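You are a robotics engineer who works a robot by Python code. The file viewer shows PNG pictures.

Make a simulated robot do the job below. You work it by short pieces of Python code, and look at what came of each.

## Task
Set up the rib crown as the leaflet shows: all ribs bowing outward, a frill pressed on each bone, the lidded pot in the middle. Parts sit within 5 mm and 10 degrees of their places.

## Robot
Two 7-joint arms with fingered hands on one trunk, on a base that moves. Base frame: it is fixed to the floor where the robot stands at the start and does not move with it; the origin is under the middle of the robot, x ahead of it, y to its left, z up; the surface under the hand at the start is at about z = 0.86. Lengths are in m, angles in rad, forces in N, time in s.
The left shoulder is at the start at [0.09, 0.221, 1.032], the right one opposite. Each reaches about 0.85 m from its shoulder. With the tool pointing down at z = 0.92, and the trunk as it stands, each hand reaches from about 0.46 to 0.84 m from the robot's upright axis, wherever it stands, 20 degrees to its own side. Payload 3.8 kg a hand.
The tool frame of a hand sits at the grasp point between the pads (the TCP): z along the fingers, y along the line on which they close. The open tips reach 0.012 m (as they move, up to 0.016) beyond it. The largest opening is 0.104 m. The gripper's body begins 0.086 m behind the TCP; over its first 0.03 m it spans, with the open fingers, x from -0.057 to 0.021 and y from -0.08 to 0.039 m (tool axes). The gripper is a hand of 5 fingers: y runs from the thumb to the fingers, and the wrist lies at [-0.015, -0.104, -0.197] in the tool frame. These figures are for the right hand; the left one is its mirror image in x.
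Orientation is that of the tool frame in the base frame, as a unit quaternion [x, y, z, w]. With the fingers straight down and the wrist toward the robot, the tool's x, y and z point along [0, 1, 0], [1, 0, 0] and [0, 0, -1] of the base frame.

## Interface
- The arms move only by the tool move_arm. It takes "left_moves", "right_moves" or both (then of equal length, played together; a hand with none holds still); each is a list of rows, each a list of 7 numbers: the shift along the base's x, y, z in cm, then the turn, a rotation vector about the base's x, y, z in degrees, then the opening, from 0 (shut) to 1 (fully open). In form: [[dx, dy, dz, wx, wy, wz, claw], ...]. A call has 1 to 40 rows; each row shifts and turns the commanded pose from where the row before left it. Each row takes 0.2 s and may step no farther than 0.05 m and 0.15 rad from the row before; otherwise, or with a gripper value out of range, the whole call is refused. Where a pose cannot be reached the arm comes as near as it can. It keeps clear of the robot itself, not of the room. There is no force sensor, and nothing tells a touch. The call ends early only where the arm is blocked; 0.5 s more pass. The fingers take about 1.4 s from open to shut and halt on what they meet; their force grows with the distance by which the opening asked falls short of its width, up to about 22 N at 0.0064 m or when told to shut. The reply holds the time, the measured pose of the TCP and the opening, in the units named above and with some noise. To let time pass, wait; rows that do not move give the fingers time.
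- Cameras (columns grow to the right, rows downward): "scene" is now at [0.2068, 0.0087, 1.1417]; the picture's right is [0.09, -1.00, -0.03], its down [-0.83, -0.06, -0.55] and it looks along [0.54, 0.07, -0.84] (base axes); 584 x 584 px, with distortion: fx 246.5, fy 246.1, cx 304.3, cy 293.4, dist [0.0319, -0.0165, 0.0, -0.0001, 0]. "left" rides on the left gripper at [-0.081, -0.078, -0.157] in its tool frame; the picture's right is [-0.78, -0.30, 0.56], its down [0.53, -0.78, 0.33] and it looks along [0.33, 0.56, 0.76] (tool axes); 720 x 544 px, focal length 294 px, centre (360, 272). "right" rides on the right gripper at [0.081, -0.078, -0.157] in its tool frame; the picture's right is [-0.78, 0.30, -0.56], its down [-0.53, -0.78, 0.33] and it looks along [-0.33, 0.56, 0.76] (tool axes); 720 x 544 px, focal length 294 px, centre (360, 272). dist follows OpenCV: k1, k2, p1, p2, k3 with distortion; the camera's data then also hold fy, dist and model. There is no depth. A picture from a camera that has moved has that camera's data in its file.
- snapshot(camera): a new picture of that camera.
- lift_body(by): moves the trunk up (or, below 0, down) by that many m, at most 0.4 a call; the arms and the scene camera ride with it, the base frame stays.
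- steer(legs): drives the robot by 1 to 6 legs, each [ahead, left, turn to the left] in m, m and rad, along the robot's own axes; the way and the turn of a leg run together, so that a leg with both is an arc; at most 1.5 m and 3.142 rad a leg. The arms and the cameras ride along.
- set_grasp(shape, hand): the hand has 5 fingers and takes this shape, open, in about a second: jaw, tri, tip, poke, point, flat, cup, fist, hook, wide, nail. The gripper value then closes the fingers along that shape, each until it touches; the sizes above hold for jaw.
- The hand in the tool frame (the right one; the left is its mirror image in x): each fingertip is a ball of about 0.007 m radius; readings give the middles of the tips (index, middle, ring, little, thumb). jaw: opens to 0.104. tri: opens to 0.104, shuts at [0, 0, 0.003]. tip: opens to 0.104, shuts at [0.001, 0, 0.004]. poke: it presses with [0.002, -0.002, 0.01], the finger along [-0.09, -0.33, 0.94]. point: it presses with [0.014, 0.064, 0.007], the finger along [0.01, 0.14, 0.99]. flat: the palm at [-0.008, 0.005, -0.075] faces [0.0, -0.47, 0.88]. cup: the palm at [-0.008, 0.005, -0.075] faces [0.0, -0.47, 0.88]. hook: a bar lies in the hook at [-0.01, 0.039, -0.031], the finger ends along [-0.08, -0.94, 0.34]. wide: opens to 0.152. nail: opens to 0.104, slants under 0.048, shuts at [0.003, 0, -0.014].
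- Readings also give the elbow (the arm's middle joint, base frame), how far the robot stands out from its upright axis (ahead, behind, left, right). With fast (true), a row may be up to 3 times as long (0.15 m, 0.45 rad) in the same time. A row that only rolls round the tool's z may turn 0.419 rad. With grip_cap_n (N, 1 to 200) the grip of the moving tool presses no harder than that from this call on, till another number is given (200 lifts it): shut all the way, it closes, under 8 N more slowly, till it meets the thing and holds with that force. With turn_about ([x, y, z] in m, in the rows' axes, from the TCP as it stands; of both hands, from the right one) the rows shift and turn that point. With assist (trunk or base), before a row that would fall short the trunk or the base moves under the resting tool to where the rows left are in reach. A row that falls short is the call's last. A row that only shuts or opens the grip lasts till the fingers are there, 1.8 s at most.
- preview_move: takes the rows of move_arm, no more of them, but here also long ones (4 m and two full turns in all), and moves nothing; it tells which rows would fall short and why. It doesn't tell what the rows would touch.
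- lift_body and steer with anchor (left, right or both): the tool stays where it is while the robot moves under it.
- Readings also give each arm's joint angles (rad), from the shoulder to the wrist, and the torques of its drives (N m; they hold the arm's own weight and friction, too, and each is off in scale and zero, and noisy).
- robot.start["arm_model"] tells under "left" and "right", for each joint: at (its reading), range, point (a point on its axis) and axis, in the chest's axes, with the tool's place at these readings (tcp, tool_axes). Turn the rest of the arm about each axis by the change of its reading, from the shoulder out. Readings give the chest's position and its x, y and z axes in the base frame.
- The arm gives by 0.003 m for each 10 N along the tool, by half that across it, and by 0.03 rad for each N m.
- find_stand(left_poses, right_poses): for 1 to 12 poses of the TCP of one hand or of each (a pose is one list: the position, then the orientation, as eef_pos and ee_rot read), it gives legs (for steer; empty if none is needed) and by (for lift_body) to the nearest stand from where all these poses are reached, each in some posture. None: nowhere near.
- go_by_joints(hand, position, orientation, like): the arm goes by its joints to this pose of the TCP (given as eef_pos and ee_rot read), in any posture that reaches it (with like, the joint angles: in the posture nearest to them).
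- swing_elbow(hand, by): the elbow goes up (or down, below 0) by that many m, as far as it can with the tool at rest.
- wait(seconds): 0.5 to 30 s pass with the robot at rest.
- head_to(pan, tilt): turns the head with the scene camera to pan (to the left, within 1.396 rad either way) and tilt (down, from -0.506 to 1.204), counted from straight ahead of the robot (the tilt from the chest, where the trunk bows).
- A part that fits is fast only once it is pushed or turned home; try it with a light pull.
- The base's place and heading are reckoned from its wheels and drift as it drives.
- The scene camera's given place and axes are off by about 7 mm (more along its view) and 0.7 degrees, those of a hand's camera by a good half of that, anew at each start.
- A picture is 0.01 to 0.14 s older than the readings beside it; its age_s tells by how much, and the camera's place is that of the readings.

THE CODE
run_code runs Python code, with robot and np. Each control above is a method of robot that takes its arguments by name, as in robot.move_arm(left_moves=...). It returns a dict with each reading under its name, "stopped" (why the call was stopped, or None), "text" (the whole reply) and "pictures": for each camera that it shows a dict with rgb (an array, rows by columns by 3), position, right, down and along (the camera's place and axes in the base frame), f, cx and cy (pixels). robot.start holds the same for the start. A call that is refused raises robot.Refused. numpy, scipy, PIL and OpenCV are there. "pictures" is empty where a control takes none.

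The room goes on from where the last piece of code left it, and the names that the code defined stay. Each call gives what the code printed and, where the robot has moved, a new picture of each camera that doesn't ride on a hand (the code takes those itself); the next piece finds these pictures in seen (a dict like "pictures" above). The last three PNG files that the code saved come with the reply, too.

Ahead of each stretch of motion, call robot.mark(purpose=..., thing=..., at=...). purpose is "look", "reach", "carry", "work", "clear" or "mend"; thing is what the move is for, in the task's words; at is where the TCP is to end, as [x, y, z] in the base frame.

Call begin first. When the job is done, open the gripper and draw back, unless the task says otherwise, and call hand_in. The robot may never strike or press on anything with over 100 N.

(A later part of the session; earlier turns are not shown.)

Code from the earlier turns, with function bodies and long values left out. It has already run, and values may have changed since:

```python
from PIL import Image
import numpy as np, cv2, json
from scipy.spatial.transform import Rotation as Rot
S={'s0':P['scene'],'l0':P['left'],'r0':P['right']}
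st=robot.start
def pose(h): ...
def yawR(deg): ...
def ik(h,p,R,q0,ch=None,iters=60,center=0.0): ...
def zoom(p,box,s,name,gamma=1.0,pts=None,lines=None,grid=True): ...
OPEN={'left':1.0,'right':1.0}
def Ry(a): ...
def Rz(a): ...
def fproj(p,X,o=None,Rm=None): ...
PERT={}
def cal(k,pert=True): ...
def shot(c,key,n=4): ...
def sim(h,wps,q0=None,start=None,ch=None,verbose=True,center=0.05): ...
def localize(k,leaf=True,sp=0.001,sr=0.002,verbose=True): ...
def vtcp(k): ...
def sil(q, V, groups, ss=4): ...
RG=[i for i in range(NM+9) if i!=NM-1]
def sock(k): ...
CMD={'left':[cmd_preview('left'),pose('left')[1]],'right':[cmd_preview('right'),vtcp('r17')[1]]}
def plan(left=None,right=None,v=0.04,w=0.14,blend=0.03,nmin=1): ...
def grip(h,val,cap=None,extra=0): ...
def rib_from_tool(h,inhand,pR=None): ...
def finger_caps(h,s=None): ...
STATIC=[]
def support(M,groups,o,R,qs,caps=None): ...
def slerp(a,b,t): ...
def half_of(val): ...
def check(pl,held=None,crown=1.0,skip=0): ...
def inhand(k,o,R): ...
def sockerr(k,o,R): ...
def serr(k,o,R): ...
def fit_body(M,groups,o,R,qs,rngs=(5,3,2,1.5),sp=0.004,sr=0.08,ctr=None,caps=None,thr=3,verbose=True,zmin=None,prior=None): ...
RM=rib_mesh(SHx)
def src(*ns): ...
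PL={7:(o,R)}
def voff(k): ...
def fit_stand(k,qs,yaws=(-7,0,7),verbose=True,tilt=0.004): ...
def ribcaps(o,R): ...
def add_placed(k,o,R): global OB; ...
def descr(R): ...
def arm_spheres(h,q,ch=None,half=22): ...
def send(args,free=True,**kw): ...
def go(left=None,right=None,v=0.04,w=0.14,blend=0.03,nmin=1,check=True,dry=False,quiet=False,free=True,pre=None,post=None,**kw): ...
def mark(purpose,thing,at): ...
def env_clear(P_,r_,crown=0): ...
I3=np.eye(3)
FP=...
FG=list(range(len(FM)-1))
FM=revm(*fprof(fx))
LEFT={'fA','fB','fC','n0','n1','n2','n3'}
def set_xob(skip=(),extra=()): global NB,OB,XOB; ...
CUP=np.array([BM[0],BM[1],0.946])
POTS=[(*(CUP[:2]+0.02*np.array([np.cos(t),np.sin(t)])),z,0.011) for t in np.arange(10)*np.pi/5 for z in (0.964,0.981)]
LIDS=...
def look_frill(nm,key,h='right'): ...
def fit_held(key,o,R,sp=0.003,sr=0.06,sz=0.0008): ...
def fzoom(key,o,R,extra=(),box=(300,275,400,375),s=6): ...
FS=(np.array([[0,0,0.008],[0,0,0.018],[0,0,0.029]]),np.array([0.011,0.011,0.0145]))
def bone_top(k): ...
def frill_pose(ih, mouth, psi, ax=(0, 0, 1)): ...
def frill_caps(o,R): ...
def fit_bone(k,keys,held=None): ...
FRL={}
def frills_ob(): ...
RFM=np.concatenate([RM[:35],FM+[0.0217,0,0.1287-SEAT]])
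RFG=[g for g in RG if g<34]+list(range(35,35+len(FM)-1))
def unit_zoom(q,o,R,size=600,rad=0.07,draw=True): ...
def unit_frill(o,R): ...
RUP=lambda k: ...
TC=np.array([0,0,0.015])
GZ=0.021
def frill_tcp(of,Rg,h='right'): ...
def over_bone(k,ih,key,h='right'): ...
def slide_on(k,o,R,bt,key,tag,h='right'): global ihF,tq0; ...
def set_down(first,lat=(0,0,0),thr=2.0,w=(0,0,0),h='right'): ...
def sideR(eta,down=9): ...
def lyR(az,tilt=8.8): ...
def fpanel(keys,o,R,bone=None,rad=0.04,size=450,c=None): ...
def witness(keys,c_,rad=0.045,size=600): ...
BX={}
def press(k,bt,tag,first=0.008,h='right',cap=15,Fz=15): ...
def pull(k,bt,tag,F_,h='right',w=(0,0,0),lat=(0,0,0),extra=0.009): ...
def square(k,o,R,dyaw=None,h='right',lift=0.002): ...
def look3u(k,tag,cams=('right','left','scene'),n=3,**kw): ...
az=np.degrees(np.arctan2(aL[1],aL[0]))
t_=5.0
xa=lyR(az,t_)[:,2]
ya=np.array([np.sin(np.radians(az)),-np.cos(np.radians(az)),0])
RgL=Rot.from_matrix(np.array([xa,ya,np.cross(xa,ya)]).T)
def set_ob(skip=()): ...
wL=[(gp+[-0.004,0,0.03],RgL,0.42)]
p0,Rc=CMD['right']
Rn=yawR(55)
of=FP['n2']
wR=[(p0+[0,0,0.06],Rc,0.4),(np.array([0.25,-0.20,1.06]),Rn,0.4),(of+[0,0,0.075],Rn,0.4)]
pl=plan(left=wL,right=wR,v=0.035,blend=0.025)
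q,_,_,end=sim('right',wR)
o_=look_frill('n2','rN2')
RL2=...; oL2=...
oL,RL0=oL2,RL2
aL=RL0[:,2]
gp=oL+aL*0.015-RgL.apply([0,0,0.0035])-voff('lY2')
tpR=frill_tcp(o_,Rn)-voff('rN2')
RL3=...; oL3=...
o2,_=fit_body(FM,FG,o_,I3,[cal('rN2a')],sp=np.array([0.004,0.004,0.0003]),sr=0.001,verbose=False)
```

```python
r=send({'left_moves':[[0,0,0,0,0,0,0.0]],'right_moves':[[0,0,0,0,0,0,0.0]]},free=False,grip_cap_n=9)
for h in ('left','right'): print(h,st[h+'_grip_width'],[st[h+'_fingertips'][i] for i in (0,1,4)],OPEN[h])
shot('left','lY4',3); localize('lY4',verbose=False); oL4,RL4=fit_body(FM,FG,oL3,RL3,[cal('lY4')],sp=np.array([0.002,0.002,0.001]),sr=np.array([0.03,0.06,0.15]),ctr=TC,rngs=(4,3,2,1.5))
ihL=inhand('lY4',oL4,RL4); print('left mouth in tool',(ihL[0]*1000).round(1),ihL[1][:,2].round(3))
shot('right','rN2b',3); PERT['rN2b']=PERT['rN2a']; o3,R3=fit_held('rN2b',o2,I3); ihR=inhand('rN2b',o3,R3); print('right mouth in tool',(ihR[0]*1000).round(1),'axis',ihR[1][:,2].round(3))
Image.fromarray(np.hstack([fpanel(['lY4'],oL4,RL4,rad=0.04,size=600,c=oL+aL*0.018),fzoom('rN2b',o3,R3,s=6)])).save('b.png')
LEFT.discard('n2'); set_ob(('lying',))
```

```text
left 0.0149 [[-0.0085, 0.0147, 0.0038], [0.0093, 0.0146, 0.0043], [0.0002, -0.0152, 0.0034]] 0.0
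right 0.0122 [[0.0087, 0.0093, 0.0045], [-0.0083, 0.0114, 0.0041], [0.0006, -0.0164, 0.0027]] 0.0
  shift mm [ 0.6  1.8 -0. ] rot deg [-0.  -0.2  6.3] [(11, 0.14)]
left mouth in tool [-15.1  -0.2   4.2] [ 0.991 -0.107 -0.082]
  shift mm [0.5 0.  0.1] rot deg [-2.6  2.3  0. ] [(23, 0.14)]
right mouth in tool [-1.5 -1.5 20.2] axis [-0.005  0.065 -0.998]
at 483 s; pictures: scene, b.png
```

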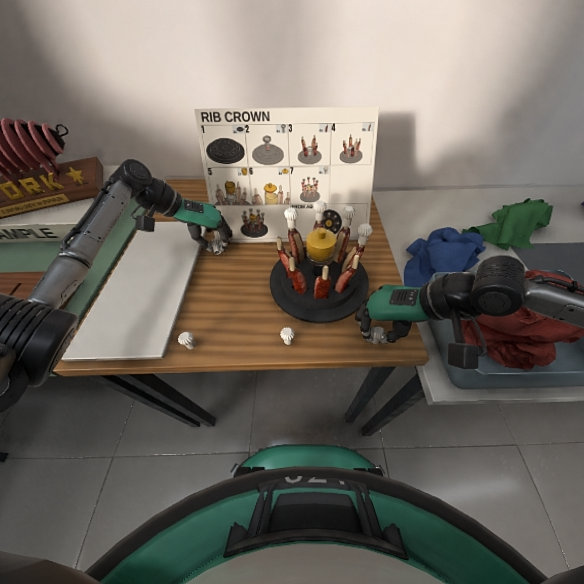

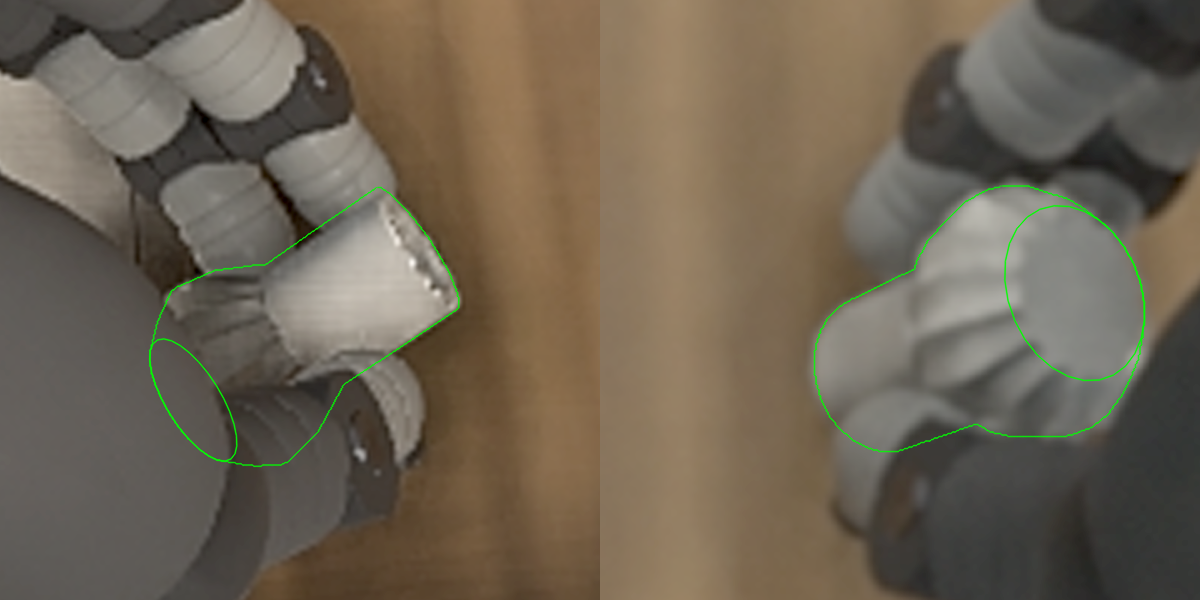

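```python
def side_pose(ih,mouth,eta):
    R0_=sideR(eta,4); a=R0_.apply(ih[1][:,2]); v=np.cross(a,[0,0,1.]); Rt=Rot.from_rotvec(v/max(np.linalg.norm(v),1e-9)*np.arccos(np.clip(a[2],-1,1)))*R0_
    return np.array(mouth)-Rt.apply(ih[0]),Rt
ETA=-60
for eta in (-53,-60,-68):
    pS,RS_=side_pose(ihL,bone_top(2)+[0,0,-0.019],eta); qq,e=ik('left',pS,RS_,np.array([0.2,0.61,-0.28,2.05,1.83,-0.99,-2.55]),center=0.05)
    print(eta,RS_.as_matrix()[:,2].round(2),qq.round(2),{k:round(v,3) for k,v in env_clear(*arm_spheres('left',qq,None,half_of(0.2))).items() if v<0.06},(pS+RS_.apply([-0.086,-0.087,-0.169])).round(3))
pS,RS_=side_pose(ihL,bone_top(2)+[0,0,0.018],ETA); pl0,Rl0=CMD['left']
wL=[(pl0+[-0.008,0,0.05],Rl0,0),(np.array([0.44,0.08,1.04]),slerp(Rl0,RS_,0.45),0),(pS+[-0.008,0.018,0.018],slerp(Rl0,RS_,0.95),0),(pS,RS_,0)]
pK,RK_=frill_pose(ihR,bone_top(4)+[0,0,0.02],50); pr0,Rr0=CMD['right']
wR=[(pr0+[0,0,0.07],Rr0,0),(np.r_[0.75*pr0[:2]+0.25*pK[:2],pK[2]+0.012],RK_,0),(pK+[0,0,0.012],RK_,0),(pK,RK_,0)]
pl=plan(left=wL,right=wR,v=0.03,blend=0.02); check(pl,held={'left':ihL,'right':ihR,'shape':FS},crown=0,skip=1); sim('left',wL); sim('right',wR); _=go(left=wL,right=wR,v=0.03,blend=0.02,dry=True)
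```

```text
-53 [ 0.61 -0.79 -0.08] [ 0.13  0.54 -0.23  2.06  1.76 -1.04 -2.68] {'table': 0.041, 'parts': 0.001} [0.286 0.137 0.933]
-60 [ 0.51 -0.86 -0.08] [ 0.21  0.51 -0.22  1.96  1.83 -1.2  -2.74] {'table': 0.041, 'parts': 0.001} [0.311 0.14  0.933]
-68 [ 0.38 -0.92 -0.08] [ 0.31  0.48 -0.24  1.84  1.9  -1.36 -2.8 ] {'table': 0.041, 'parts': 0.001} [0.339 0.139 0.933]
  clear {'l:table': (0.034, 2), 'l:leaflet': (0.034, 2), 'l:parts': (0.015, 16), 'l:wedge': (0.055, 2), 'r:table': (0.015, 2), 'r:parts': (0.017, 16)} n 16
left n 15 worst 0.0 minmargin 0.38 q [ 0.25  0.47 -0.17  2.02  1.79 -1.25 -2.62] elbow [0.04 0.31 0.95]
right n 7 worst 0.0 minmargin 0.14 q [ 1.19  0.95 -0.95  2.07  1.44 -1.18 -0.03] elbow [ 0.01 -0.49  1.13]
PREVIEW 16 every row is in reach
at 483 s; pictures: scene
```

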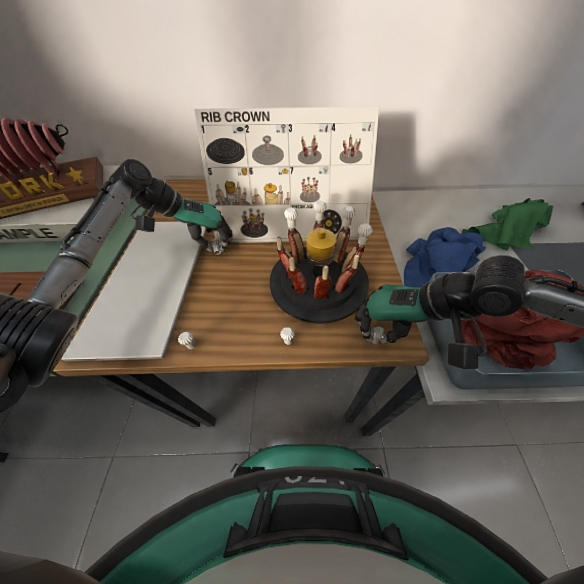

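```python
mark('carry','frill',pK)
go(left=wL,right=wR,v=0.03,blend=0.02)
o4,R4_,bt4,im=over_bone(4,ihR,'rO4')
shot('left','lO2',3); localize('lO2'); shot('scene','sO2',3); localize('sO2')
oS,RS2=rib_from_tool('left',ihL,vtcp('lO2')); print(((oS-bone_top(2))*1000).round(1),st['left_grip_width'])
Image.fromarray(np.vstack([fpanel(['lO2','rO4','sO2'],oS,RS2,PL[2],rad=0.04,size=480),fpanel(['lO2','rO4','sO2'],o4,R4_,PL[4],rad=0.04,size=480)])).save('a.png')
Image.fromarray(np.hstack([S['lO2']['rgb'],S['rO4']['rgb']])).save('b.png')
```

```text
left n 16 err mm [-0.2 -0.3  0.3] deg [-0.4 -0.   0.2] w 0.0152 q [ 0.25  0.46 -0.17  2.03  1.79 -1.25 -2.62]
right n 16 err mm [-1.3 -0.5 -0.3] deg [0.1 0.2 0. ] w 0.0122 q [ 1.21  0.96 -0.98  2.07  1.46 -1.17 -0.02]
  shift mm [2.  1.3 0.2] rot deg [ 0.3  3.4 -0. ] [(17, 0.18)]
  shift mm [-0.5  0.4  0. ] rot deg [-0.  0. -0.] [(34, 0.28)]
  mouth-bone mm [-0.1  0.  19.4] tilt [ 3.5 -0.4] bone vs stored [-0.5  0.4  0. ] w 0.0122
lO2 leaf 5 base 48 med 0.23 [-0.6 -1.9 -1.7 -1.1  0.5  0.4]
sO2 leaf 37 base 46 med 0.07 [-0.3 -0.3 -0.2 -0.3  0.2 -1.3]
[-1.2  0.1 17.1] 0.0152
at 486 s; pictures: scene, a.png, b.png
```

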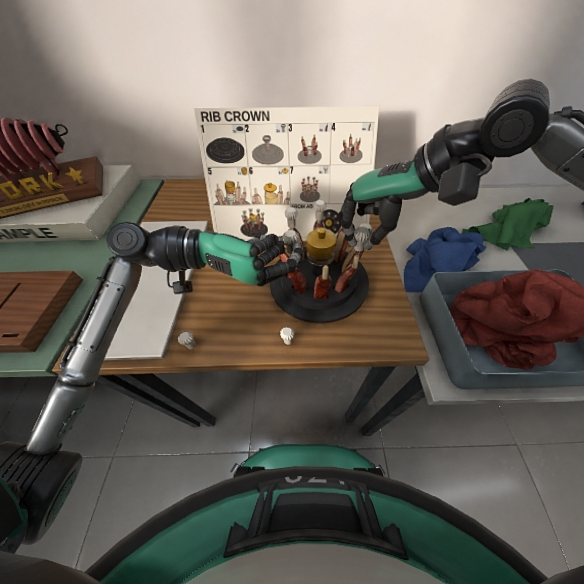

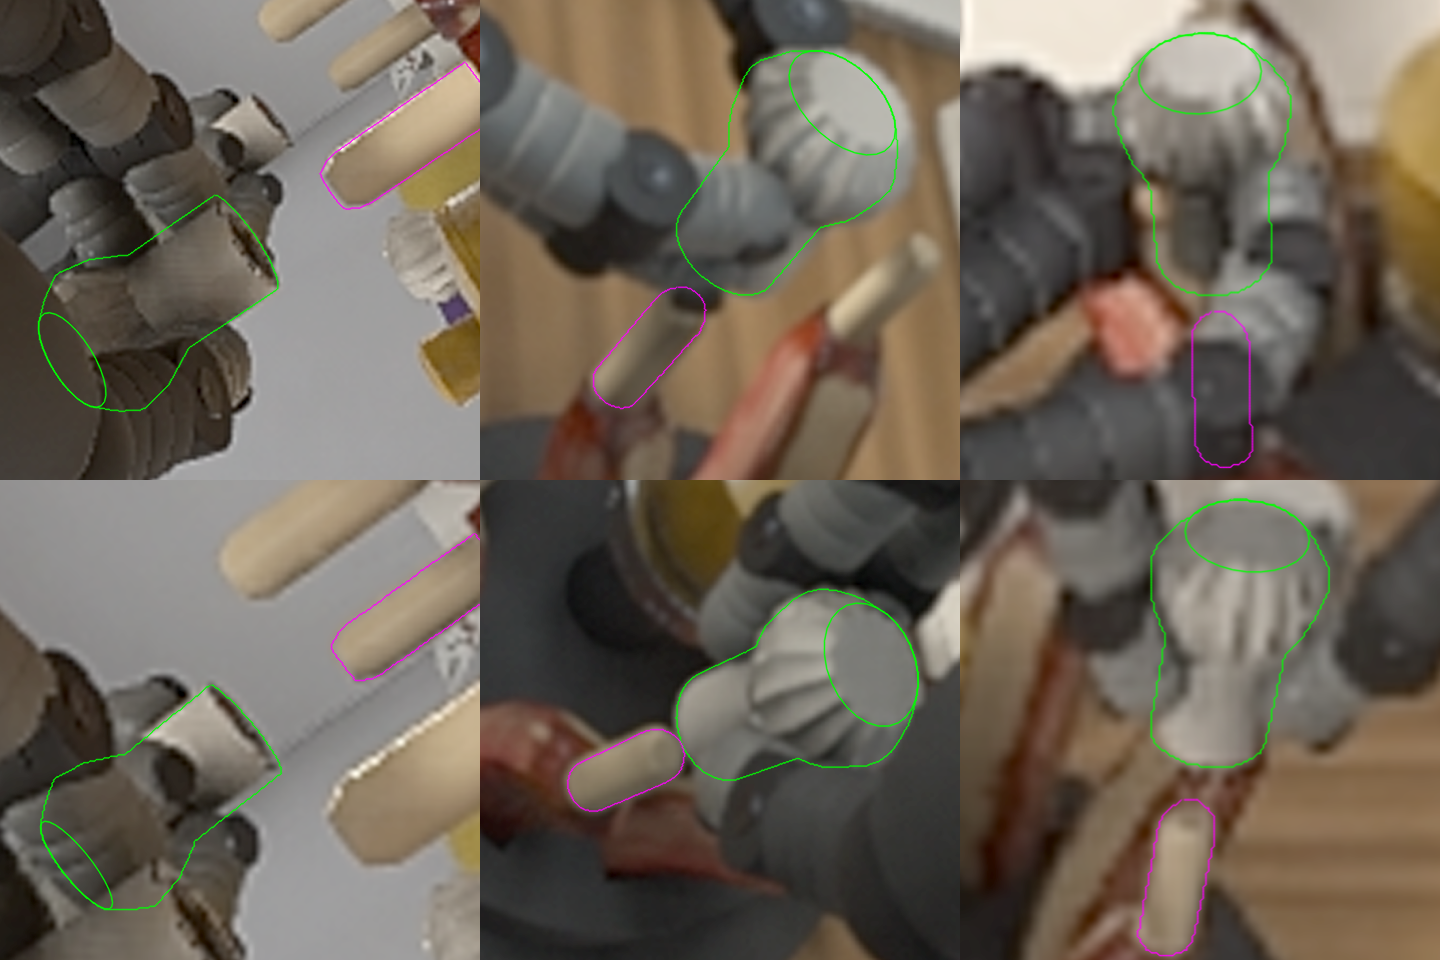

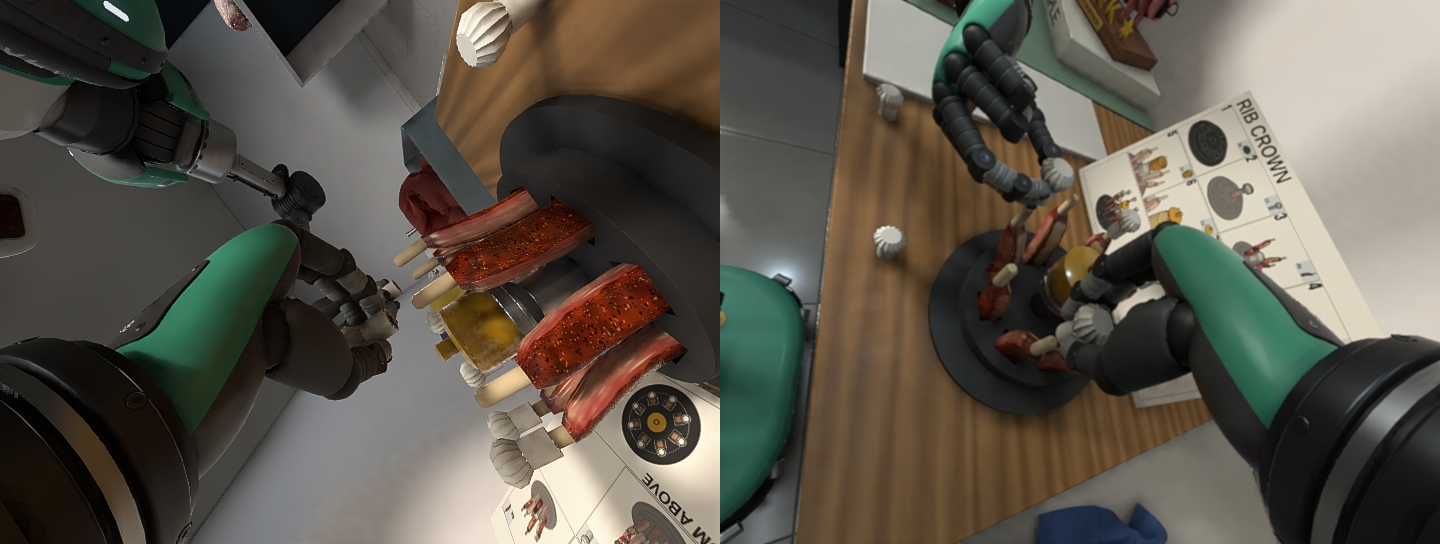

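```python
keys=['lO2','rO4','sO2']; qs=[cal(x) for x in keys]
def caps_all(q,skip=()): return finger_caps('left',q['st'])+finger_caps('right',q['st'])+STATIC
o4,R4_=fit_body(FM,FG,o4,R4_,qs,sp=0.002,sr=np.array([0.06,0.06,0.001]),ctr=TC,rngs=(3,2,1.5,1.5),caps=caps_all(qs[0])+frill_caps(oS,RS2))
ob4,Rb4=fit_bone(4,keys,(o4,R4_)); bt4=ob4+Rb4@[0.0217,0,0.1287]; print('k4 mouth-bone',((o4-bt4)*1000).round(1),np.degrees(R4_[:2,2]).round(1))
oS,RS2=fit_body(FM,FG,oS,RS2,qs,sp=0.002,sr=0.06,ctr=TC,rngs=(3,2,1.5,1.5))
ob2,Rb2=fit_bone(2,keys,(oS,RS2)); bt2=ob2+Rb2@[0.0217,0,0.1287]; print('k2 mouth-bone',((oS-bt2)*1000).round(1),np.degrees(RS2[:2,2]).round(1))
Image.fromarray(np.vstack([fpanel(keys,oS,RS2,(ob2,Rb2),rad=0.035,size=480,c=oS+[0,0,0.008]),fpanel(keys,o4,R4_,(ob4,Rb4),rad=0.035,size=480,c=o4+[0,0,0.008])])).save('a.png')
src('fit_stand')
```

```text
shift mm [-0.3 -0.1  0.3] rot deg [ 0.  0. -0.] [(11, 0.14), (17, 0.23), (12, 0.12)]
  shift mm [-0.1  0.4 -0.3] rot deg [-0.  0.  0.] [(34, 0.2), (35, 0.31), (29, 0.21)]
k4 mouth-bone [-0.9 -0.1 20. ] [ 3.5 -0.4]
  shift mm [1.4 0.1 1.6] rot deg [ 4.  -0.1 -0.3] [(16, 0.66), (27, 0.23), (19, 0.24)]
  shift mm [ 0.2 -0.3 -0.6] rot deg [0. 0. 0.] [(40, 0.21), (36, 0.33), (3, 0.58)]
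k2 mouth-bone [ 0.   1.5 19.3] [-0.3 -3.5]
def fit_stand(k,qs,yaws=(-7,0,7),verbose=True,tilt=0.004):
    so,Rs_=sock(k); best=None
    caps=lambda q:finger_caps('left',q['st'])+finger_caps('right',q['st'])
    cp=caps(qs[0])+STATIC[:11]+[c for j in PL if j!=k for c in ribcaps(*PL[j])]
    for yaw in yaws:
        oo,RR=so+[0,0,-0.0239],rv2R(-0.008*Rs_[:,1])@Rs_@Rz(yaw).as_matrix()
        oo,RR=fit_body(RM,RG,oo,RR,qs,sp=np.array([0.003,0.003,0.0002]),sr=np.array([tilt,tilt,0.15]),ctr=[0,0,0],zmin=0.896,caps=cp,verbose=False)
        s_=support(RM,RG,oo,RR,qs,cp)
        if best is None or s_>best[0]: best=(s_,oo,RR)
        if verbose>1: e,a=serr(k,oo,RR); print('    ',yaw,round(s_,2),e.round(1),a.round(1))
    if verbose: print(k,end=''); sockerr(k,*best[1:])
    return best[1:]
at 486 s; pictures: a.png
```

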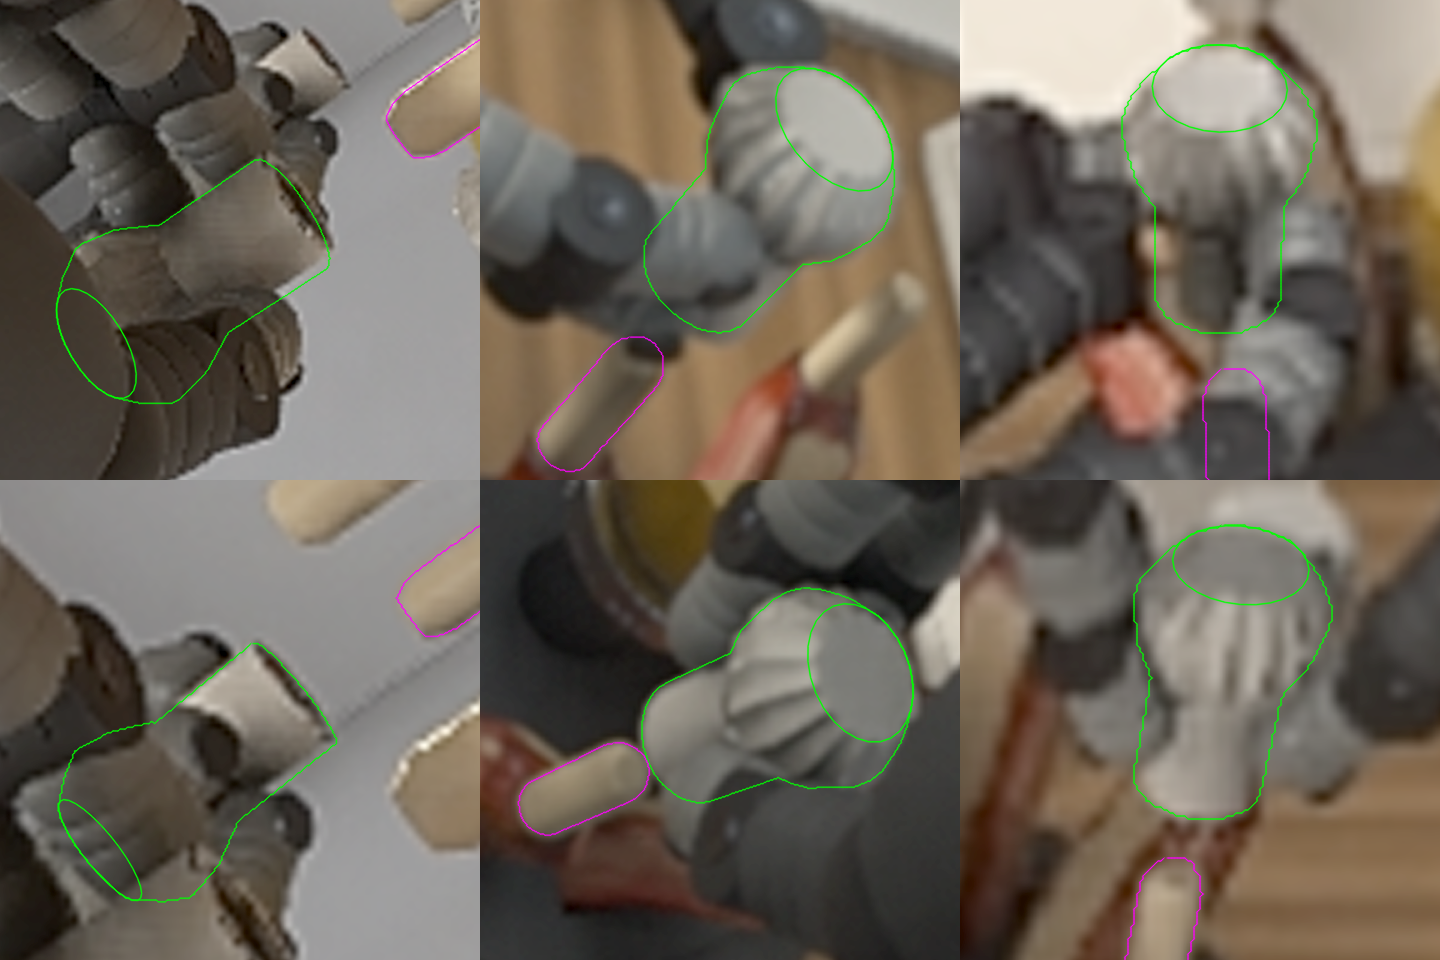

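```python
YAW={}
for k in (1,2,3,4):
    o_r,R_r=fit_stand(k,qs+[cal('rN2')],verbose=2); YAW[k]=(o_r,R_r)
    fit_stand(k,[cal('l_u7'),cal('s_u7')])
ims=[]
for k in (1,2,3,4):
    row=[]
    for q in qs:
        o_r,R_r=YAW[k]; V=RM@R_r.T+o_r; c_=o_r+[0,0,0.07]; uv=fproj(q,c_); hw=int(0.065*q['f']/((c_-q['position'])@q['along'])); x0,y0=int(uv[0]-hw),int(uv[1]-hw)
        row.append(cv2.resize(zoom(q,(x0,y0,x0+2*hw,y0+2*hw),360/(2*hw),None,0.6,grid=False,lines=sil(q,V,RG)[3]),(360,360)))
    ims.append(np.vstack(row))
Image.fromarray(np.hstack(ims)).save('a.png')
```

```text
-7 0.5 [  0.2   0.5 -24.2] [ 0.1 -0.8  3.8]
     0 0.49 [ -0.2   0.4 -24.1] [ 0.  -0.5  3.2]
     7 0.5 [  0.2   0.3 -24.2] [-0.  -0.7  3.3]
1  in socket frame mm (r,t,u) [  0.2   0.5 -24.2] rot deg [ 0.1 -0.8  3.8]
1  in socket frame mm (r,t,u) [ -0.1   1.  -23.9] rot deg [ 0.  -0.5  2.8]
     -7 0.46 [  0.1   0.9 -24.3] [-0.5 -1.3 -2.7]
     0 0.46 [ -0.    0.9 -24.3] [-0.5 -1.2 -2.8]
     7 0.46 [ -0.    0.7 -24.3] [-0.6 -1.2 -2.6]
2  in socket frame mm (r,t,u) [ -0.    0.7 -24.3] rot deg [-0.6 -1.2 -2.6]
2  in socket frame mm (r,t,u) [ -0.1   1.2 -23.9] rot deg [-0.2 -0.5 -1.9]
     -7 0.44 [ -0.6  -0.6 -23.9] [ 0.2 -0.8  8.8]
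     0 0.46 [ -0.1  -0.5 -23.9] [ 0.1 -1.1  8.1]
     7 0.47 [ -0.   -0.6 -23.9] [ 0.1 -1.1  8. ]
3  in socket frame mm (r,t,u) [ -0.   -0.6 -23.9] rot deg [ 0.1 -1.1  8. ]
3  in socket frame mm (r,t,u) [ -0.4  -0.5 -22.9] rot deg [-0.1 -0.5  5.4]
     -7 0.32 [ -0.2   0.3 -23.9] [ 0.6 -0.7  8.3]
     0 0.32 [ -0.3   0.4 -23.9] [ 0.4 -0.7  7. ]
     7 0.33 [ -0.1   0.2 -23.9] [ 0.4 -0.8  7.9]
4  in socket frame mm (r,t,u) [ -0.1   0.2 -23.9] rot deg [ 0.4 -0.8  7.9]
4  in socket frame mm (r,t,u) [  0.3  -0.  -23. ] rot deg [ 0.7 -0.9  9.3]
at 486 s; pictures: a.png
```

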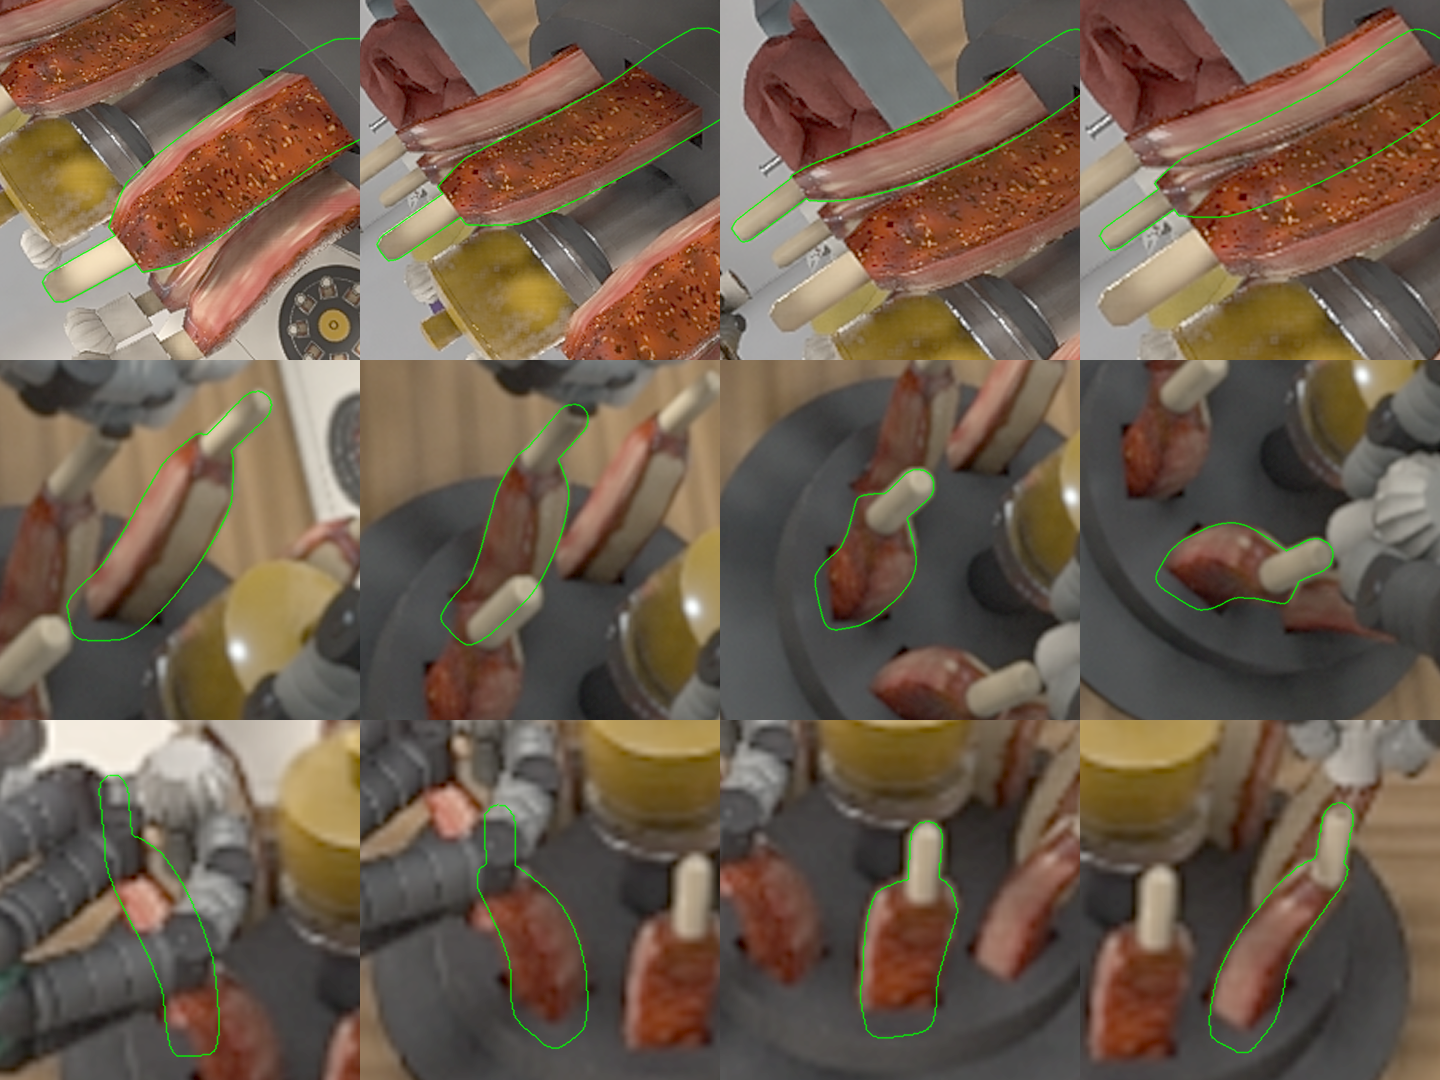

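```python
for k in (1,2,3,4): add_placed(k,*YAW[k])
o,R,err=slide_on(4,o4,R4_,bt4,'rO4','S4'); shot('left','lS4',2)
assert np.abs(err).max()<3
F_=press(4,bt4,'S4',first=0.012,Fz=14.5); shot('left','lS4p',2)
if F_[2]>11:
    pull(4,bt4,'S4',F_); shot('left','lS4u',2)
    for k_ in ('lS4','lS4p','lS4u'): PERT[k_]=PERT['lO2']
    Image.fromarray(witness(['lS4','lS4p','lS4u'],bt4+[0,0,-0.022],rad=0.035,size=500)).save('b.png')
```

```text
err [ 0.7  0.7 -0.1]
  mouth-bone [ 0.4 -0.4 -9.9]  fitted [ 0.4 -0.5 -9.9][-0.5  0.6] w 0.0112
right moved mm [-1.3 -1.  -8.5] deg [-0.2 -0.2 -0. ] w 0.0104 None
  force [ 1.2 -0.1  5.2]
right moved mm [-0.1  0.7 -1.6] deg [ 0.2 -0.2 -0.1] w 0.0098 None
  force [ 0.1 -0.8 10.6]
right moved mm [-0.3 -0.5  0.1] deg [-0.  -0.   0.1] w 0.0099 None
  force [-1.2 -1.6 14. ]
  mouth-bone [ -0.7  -0.1 -21.4]  fitted [ -0.1  -0.2 -19.1][-0.4 -0.2] w 0.0099
right moved mm [ 2.9 -0.9  5.5] deg [-0.1  0.3  0.1] w 0.0084 None
  force [ 0.2 -0.5 -1.3]
  mouth-bone [  0.3   0.5 -14.4]  fitted [  0.6   0.2 -13.8][1.1 0.6] w 0.0084
at 491 s; pictures: scene, a.png, b.png
```

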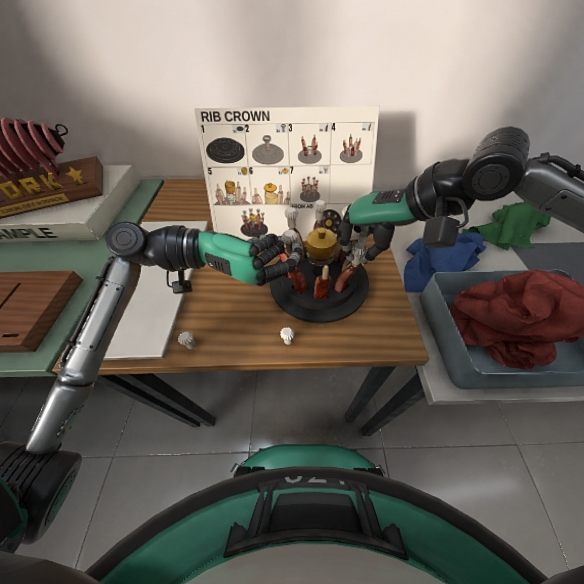

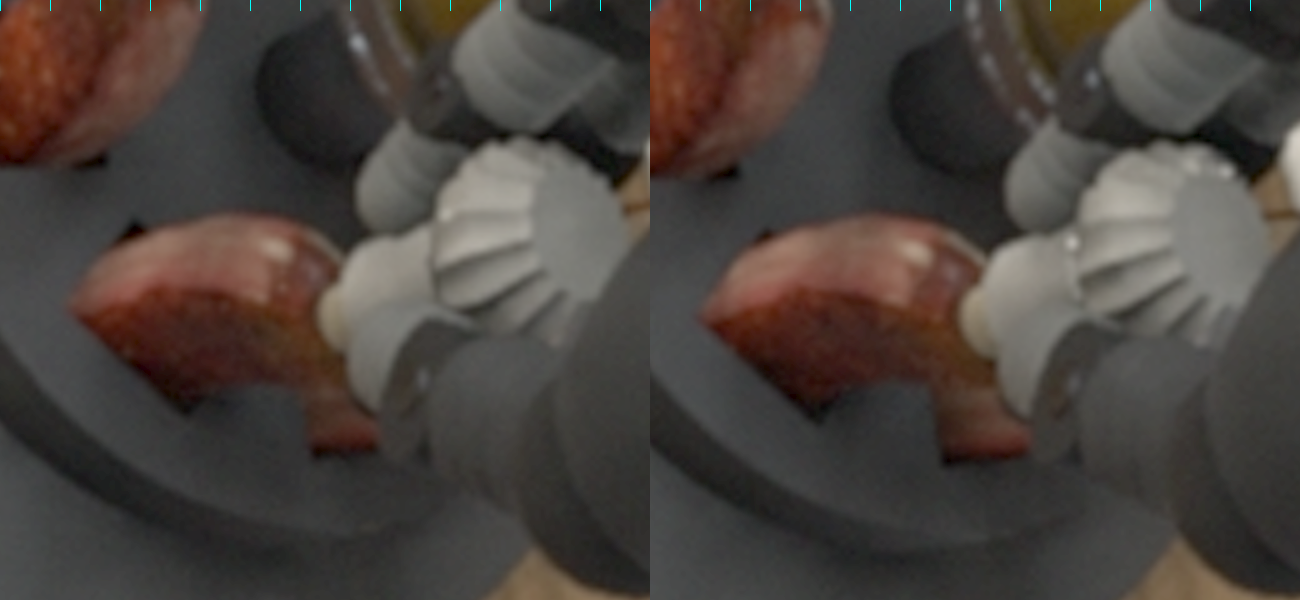

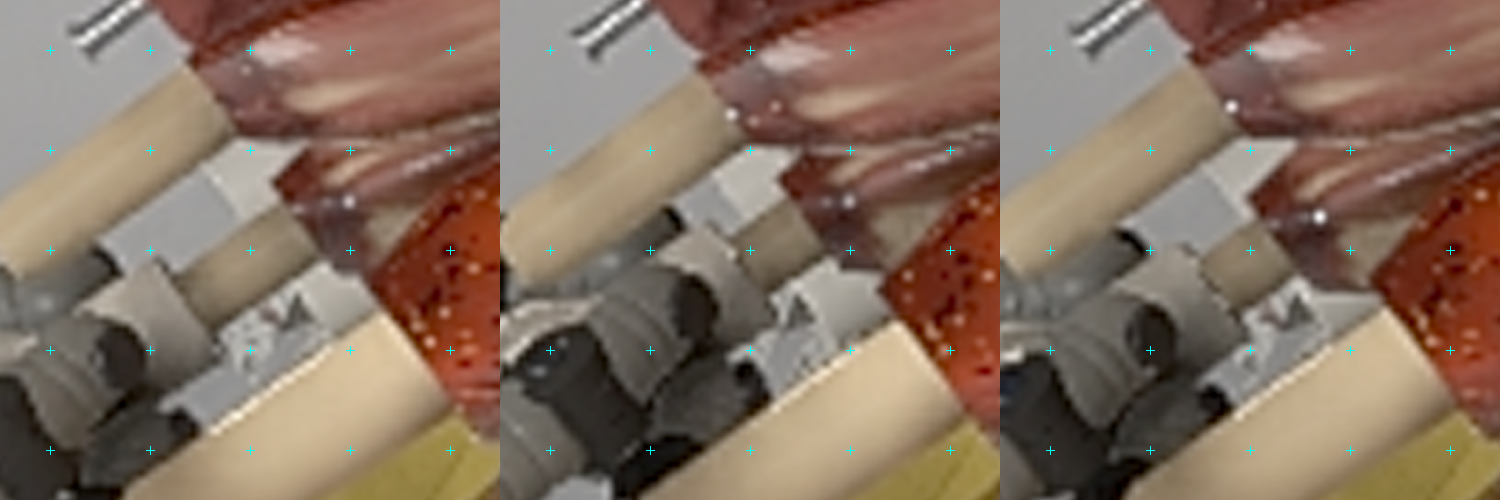

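```python
def lookk(tag,cams=('right','left','scene'),n=3):
    keys=[c_[0]+tag for c_ in cams]
    for c_,k_ in zip(cams,keys): shot(c_,k_,n); localize(k_,verbose=False)
    return [cal(x) for x in keys]
def fit_lifted(k,qs,start,yaws=(0,),verbose=True):
    cp=finger_caps('left',qs[0]['st'])+finger_caps('right',qs[0]['st'])+STATIC[:11]+[c for j in PL if j!=k for c in ribcaps(*PL[j])]+[c for j in FRL if j!=k for c in frill_caps(*FRL[j])]+[(CUP+[0,0,0.02],CUP+[0,0,0.025],0.031)]
    best=None
    for yaw in yaws:
        o,R=fit_body(RFM,RFG,start[0],start[1]@Rz(yaw).as_matrix(),qs,sp=0.002,sr=np.array([0.02,0.02,0.1]),ctr=[0,0,0.05],zmin=0.896,caps=cp,rngs=(4,3,2,1.5),verbose=False); s_=support(RFM,RFG,o,R,qs,cp)
        if best is None or s_>best[0]: best=(s_,o,R)
    print(k,end=''); sockerr(k,*best[1:]); return best[1:]
qs=lookk('S4v'); o_u,R_u=fit_lifted(4,qs,(PL[4][0]+[0,0,0.004],PL[4][1]),yaws=(-3,0,3))
mark('work','rib 4 (set back down, square)',pose('right')[0]+[0,0,-0.003])
yaw=serr(4,o_u,R_u)[1][2]; square(4,o_u,R_u,dyaw=-(yaw+8)/2,lift=0.0015)
qs=lookk('S4w'); o_u,R_u=fit_lifted(4,qs,RUP(4) if False else (sock(4)[0]+[0,0,-0.0225],sock(4)[1]),yaws=(-4,0,4))
Image.fromarray(np.hstack([unit_zoom(q,o_u,R_u,size=480) for q in qs])).save('a.png')
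```

```text
4  in socket frame mm (r,t,u) [ -0.3  -1.8 -20. ] rot deg [-0.1 -0.3  8. ]
  move [-1.1  1.  -2.4] [-0.2  0.  -8. ]
right n 5 err mm [0.8 1.9 0.1] deg [-0.   0.2 -0.2] w 0.009 q [ 1.12  1.   -1.02  2.18  1.19 -1.08  0.19]
4  in socket frame mm (r,t,u) [ -0.1  -2.  -22.2] rot deg [-1.1 -0.5 -1.8]
at 493 s; pictures: scene, a.png
```

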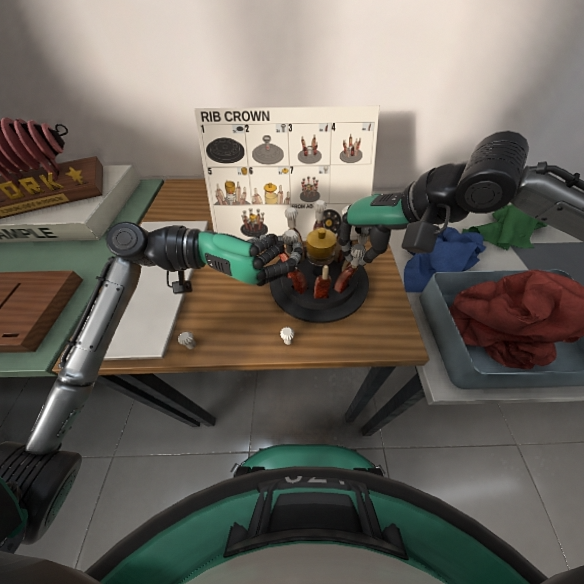

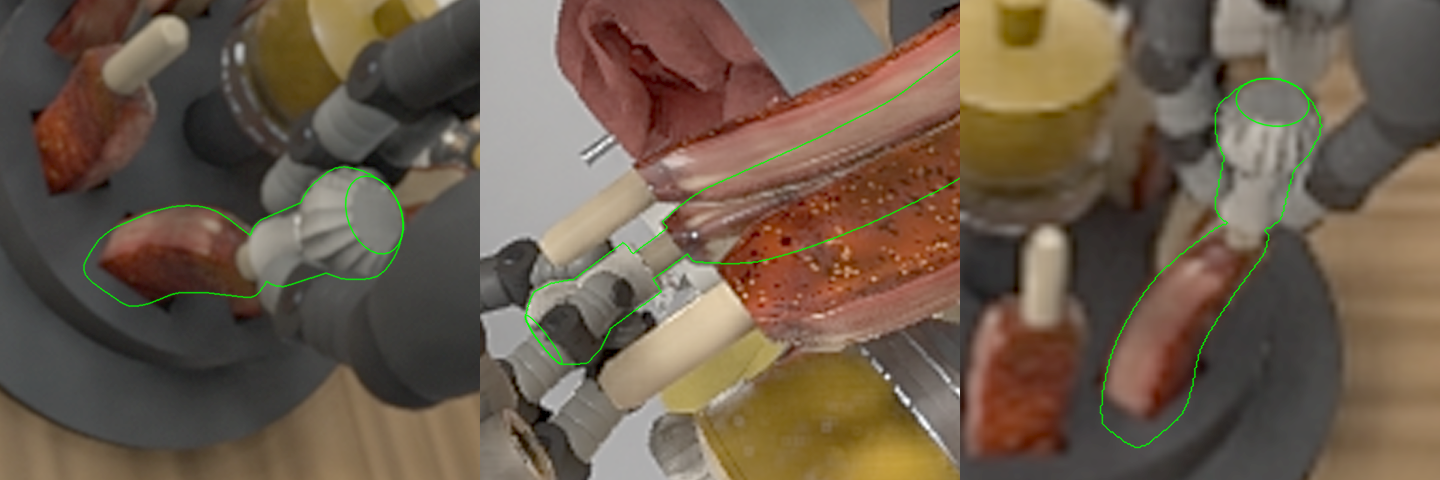

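```python
set_down(0.002)
mark('clear','frill on bone 4',pose('right')[0]+[0,0,0.05])
grip('right',0.4,cap=10)
o_u,R_u=look3u(4,'S4o'); add_placed(4,o_u,R_u); FRL[4]=unit_frill(o_u,R_u); set_ob(('lying',))
keys=['lS4o','rS4o','sS4o']; qs=[cal(x) for x in keys]
oS,RS2=fit_body(FM,FG,oS,RS2,qs,sp=0.002,sr=0.04,ctr=TC,rngs=(3,2,1.5,1.5))
ob2,Rb2=fit_bone(2,keys,(oS,RS2)); bt2=ob2+Rb2@[0.0217,0,0.1287]; print('k2 mouth-bone',((oS-bt2)*1000).round(1),np.degrees(RS2[:2,2]).round(1))
Image.fromarray(fpanel(keys,oS,RS2,(ob2,Rb2),rad=0.035,size=480,c=oS+[0,0,0.003])).save('b.png')
```

```text
right moved mm [ 0.9 -0.2 -1.7] deg [-0.  -0.1 -0. ] w 0.0099 None
  force [-2.  -1.5  2. ]
right moved mm [-1.4 -0.2 -1.2] deg [0. 0. 0.] w 0.01 None
  force [-0.3 -0.1  2.2]
right grip 0.4 w 0.0418 tips [[0.0078, 0.028, 0.0043], [-0.0089, 0.0275, 0.004], [0.0007, -0.0294, 0.0029]] None
4  in socket frame mm (r,t,u) [ -1.   -1.6 -24.9] rot deg [ 0.  -0.4 -0. ]
  shift mm [0.  1.4 0.1] rot deg [0.2 5.5 0.1] [(22, 0.75), (23, 0.56), (21, 0.3)]
  shift mm [-0.  -0.   0.2] rot deg [ 0.  0. -0.] [(37, 0.19), (47, 0.33), (4, 0.65)]
k2 mouth-bone [-1.3  3.2 19.2] [ 5.1 -3.7]
at 496 s; pictures: scene, a.png, b.png
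```

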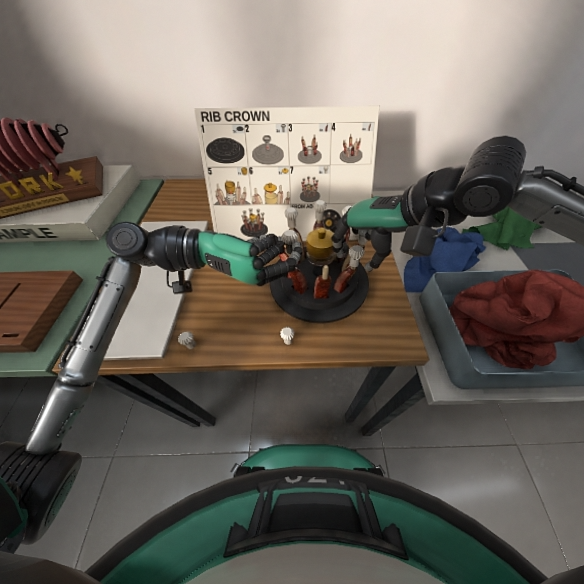

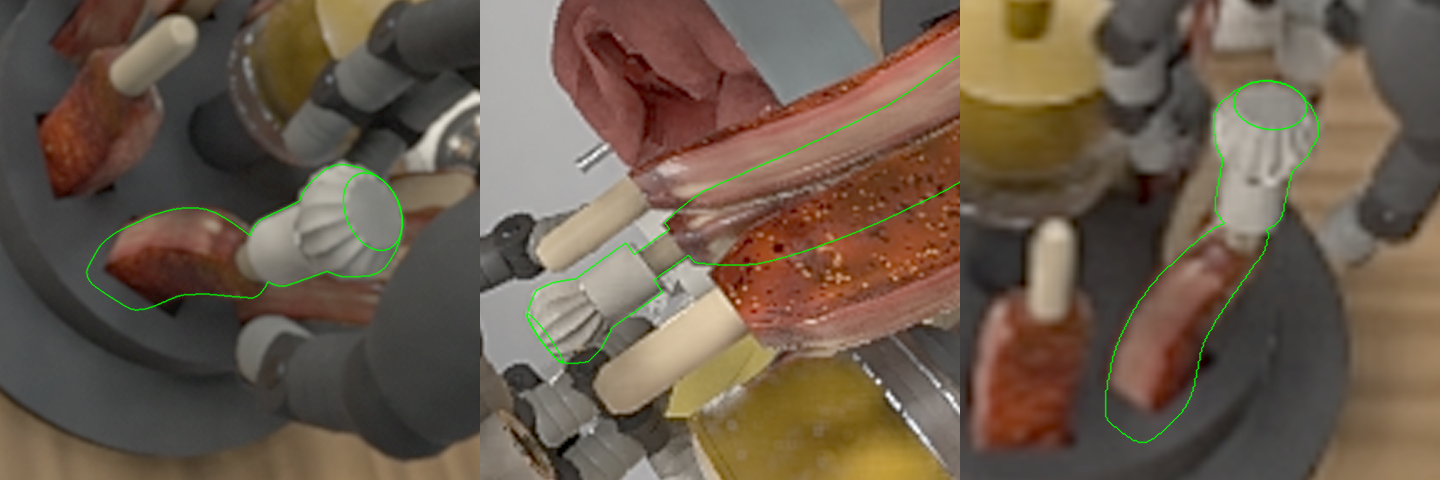

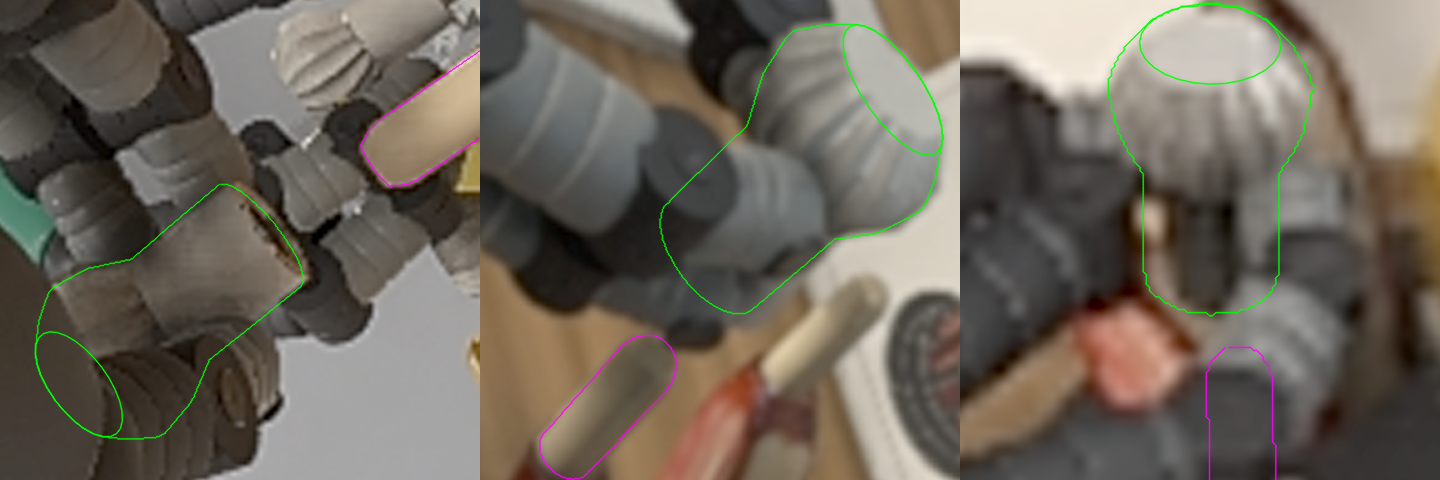

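```python
ims=[]
for c_,k_ in (('left','lP2'),('right','rP2'),('scene','sP2')): shot(c_,k_,6); localize(k_,verbose=False)
for key in ('lP2','rP2','sP2'):
    q=cal(key); c_=oS+[0,0,0.008]; uv=fproj(q,c_); hw=int(0.036*q['f']/((c_-q['position'])@q['along'])); x0,y0=int(uv[0]-hw),max(0,int(uv[1]-hw)); BX[key]=(x0,y0,2*hw)
    ims.append(cv2.resize(zoom(q,(x0,y0,x0+2*hw,y0+2*hw),700/(2*hw),None,0.6,grid=False),(700,700)))
Image.fromarray(np.hstack(ims[:2])).save('a.png'); Image.fromarray(ims[2]).save('b.png')
```

```text
at 496 s; pictures: a.png, b.png
```

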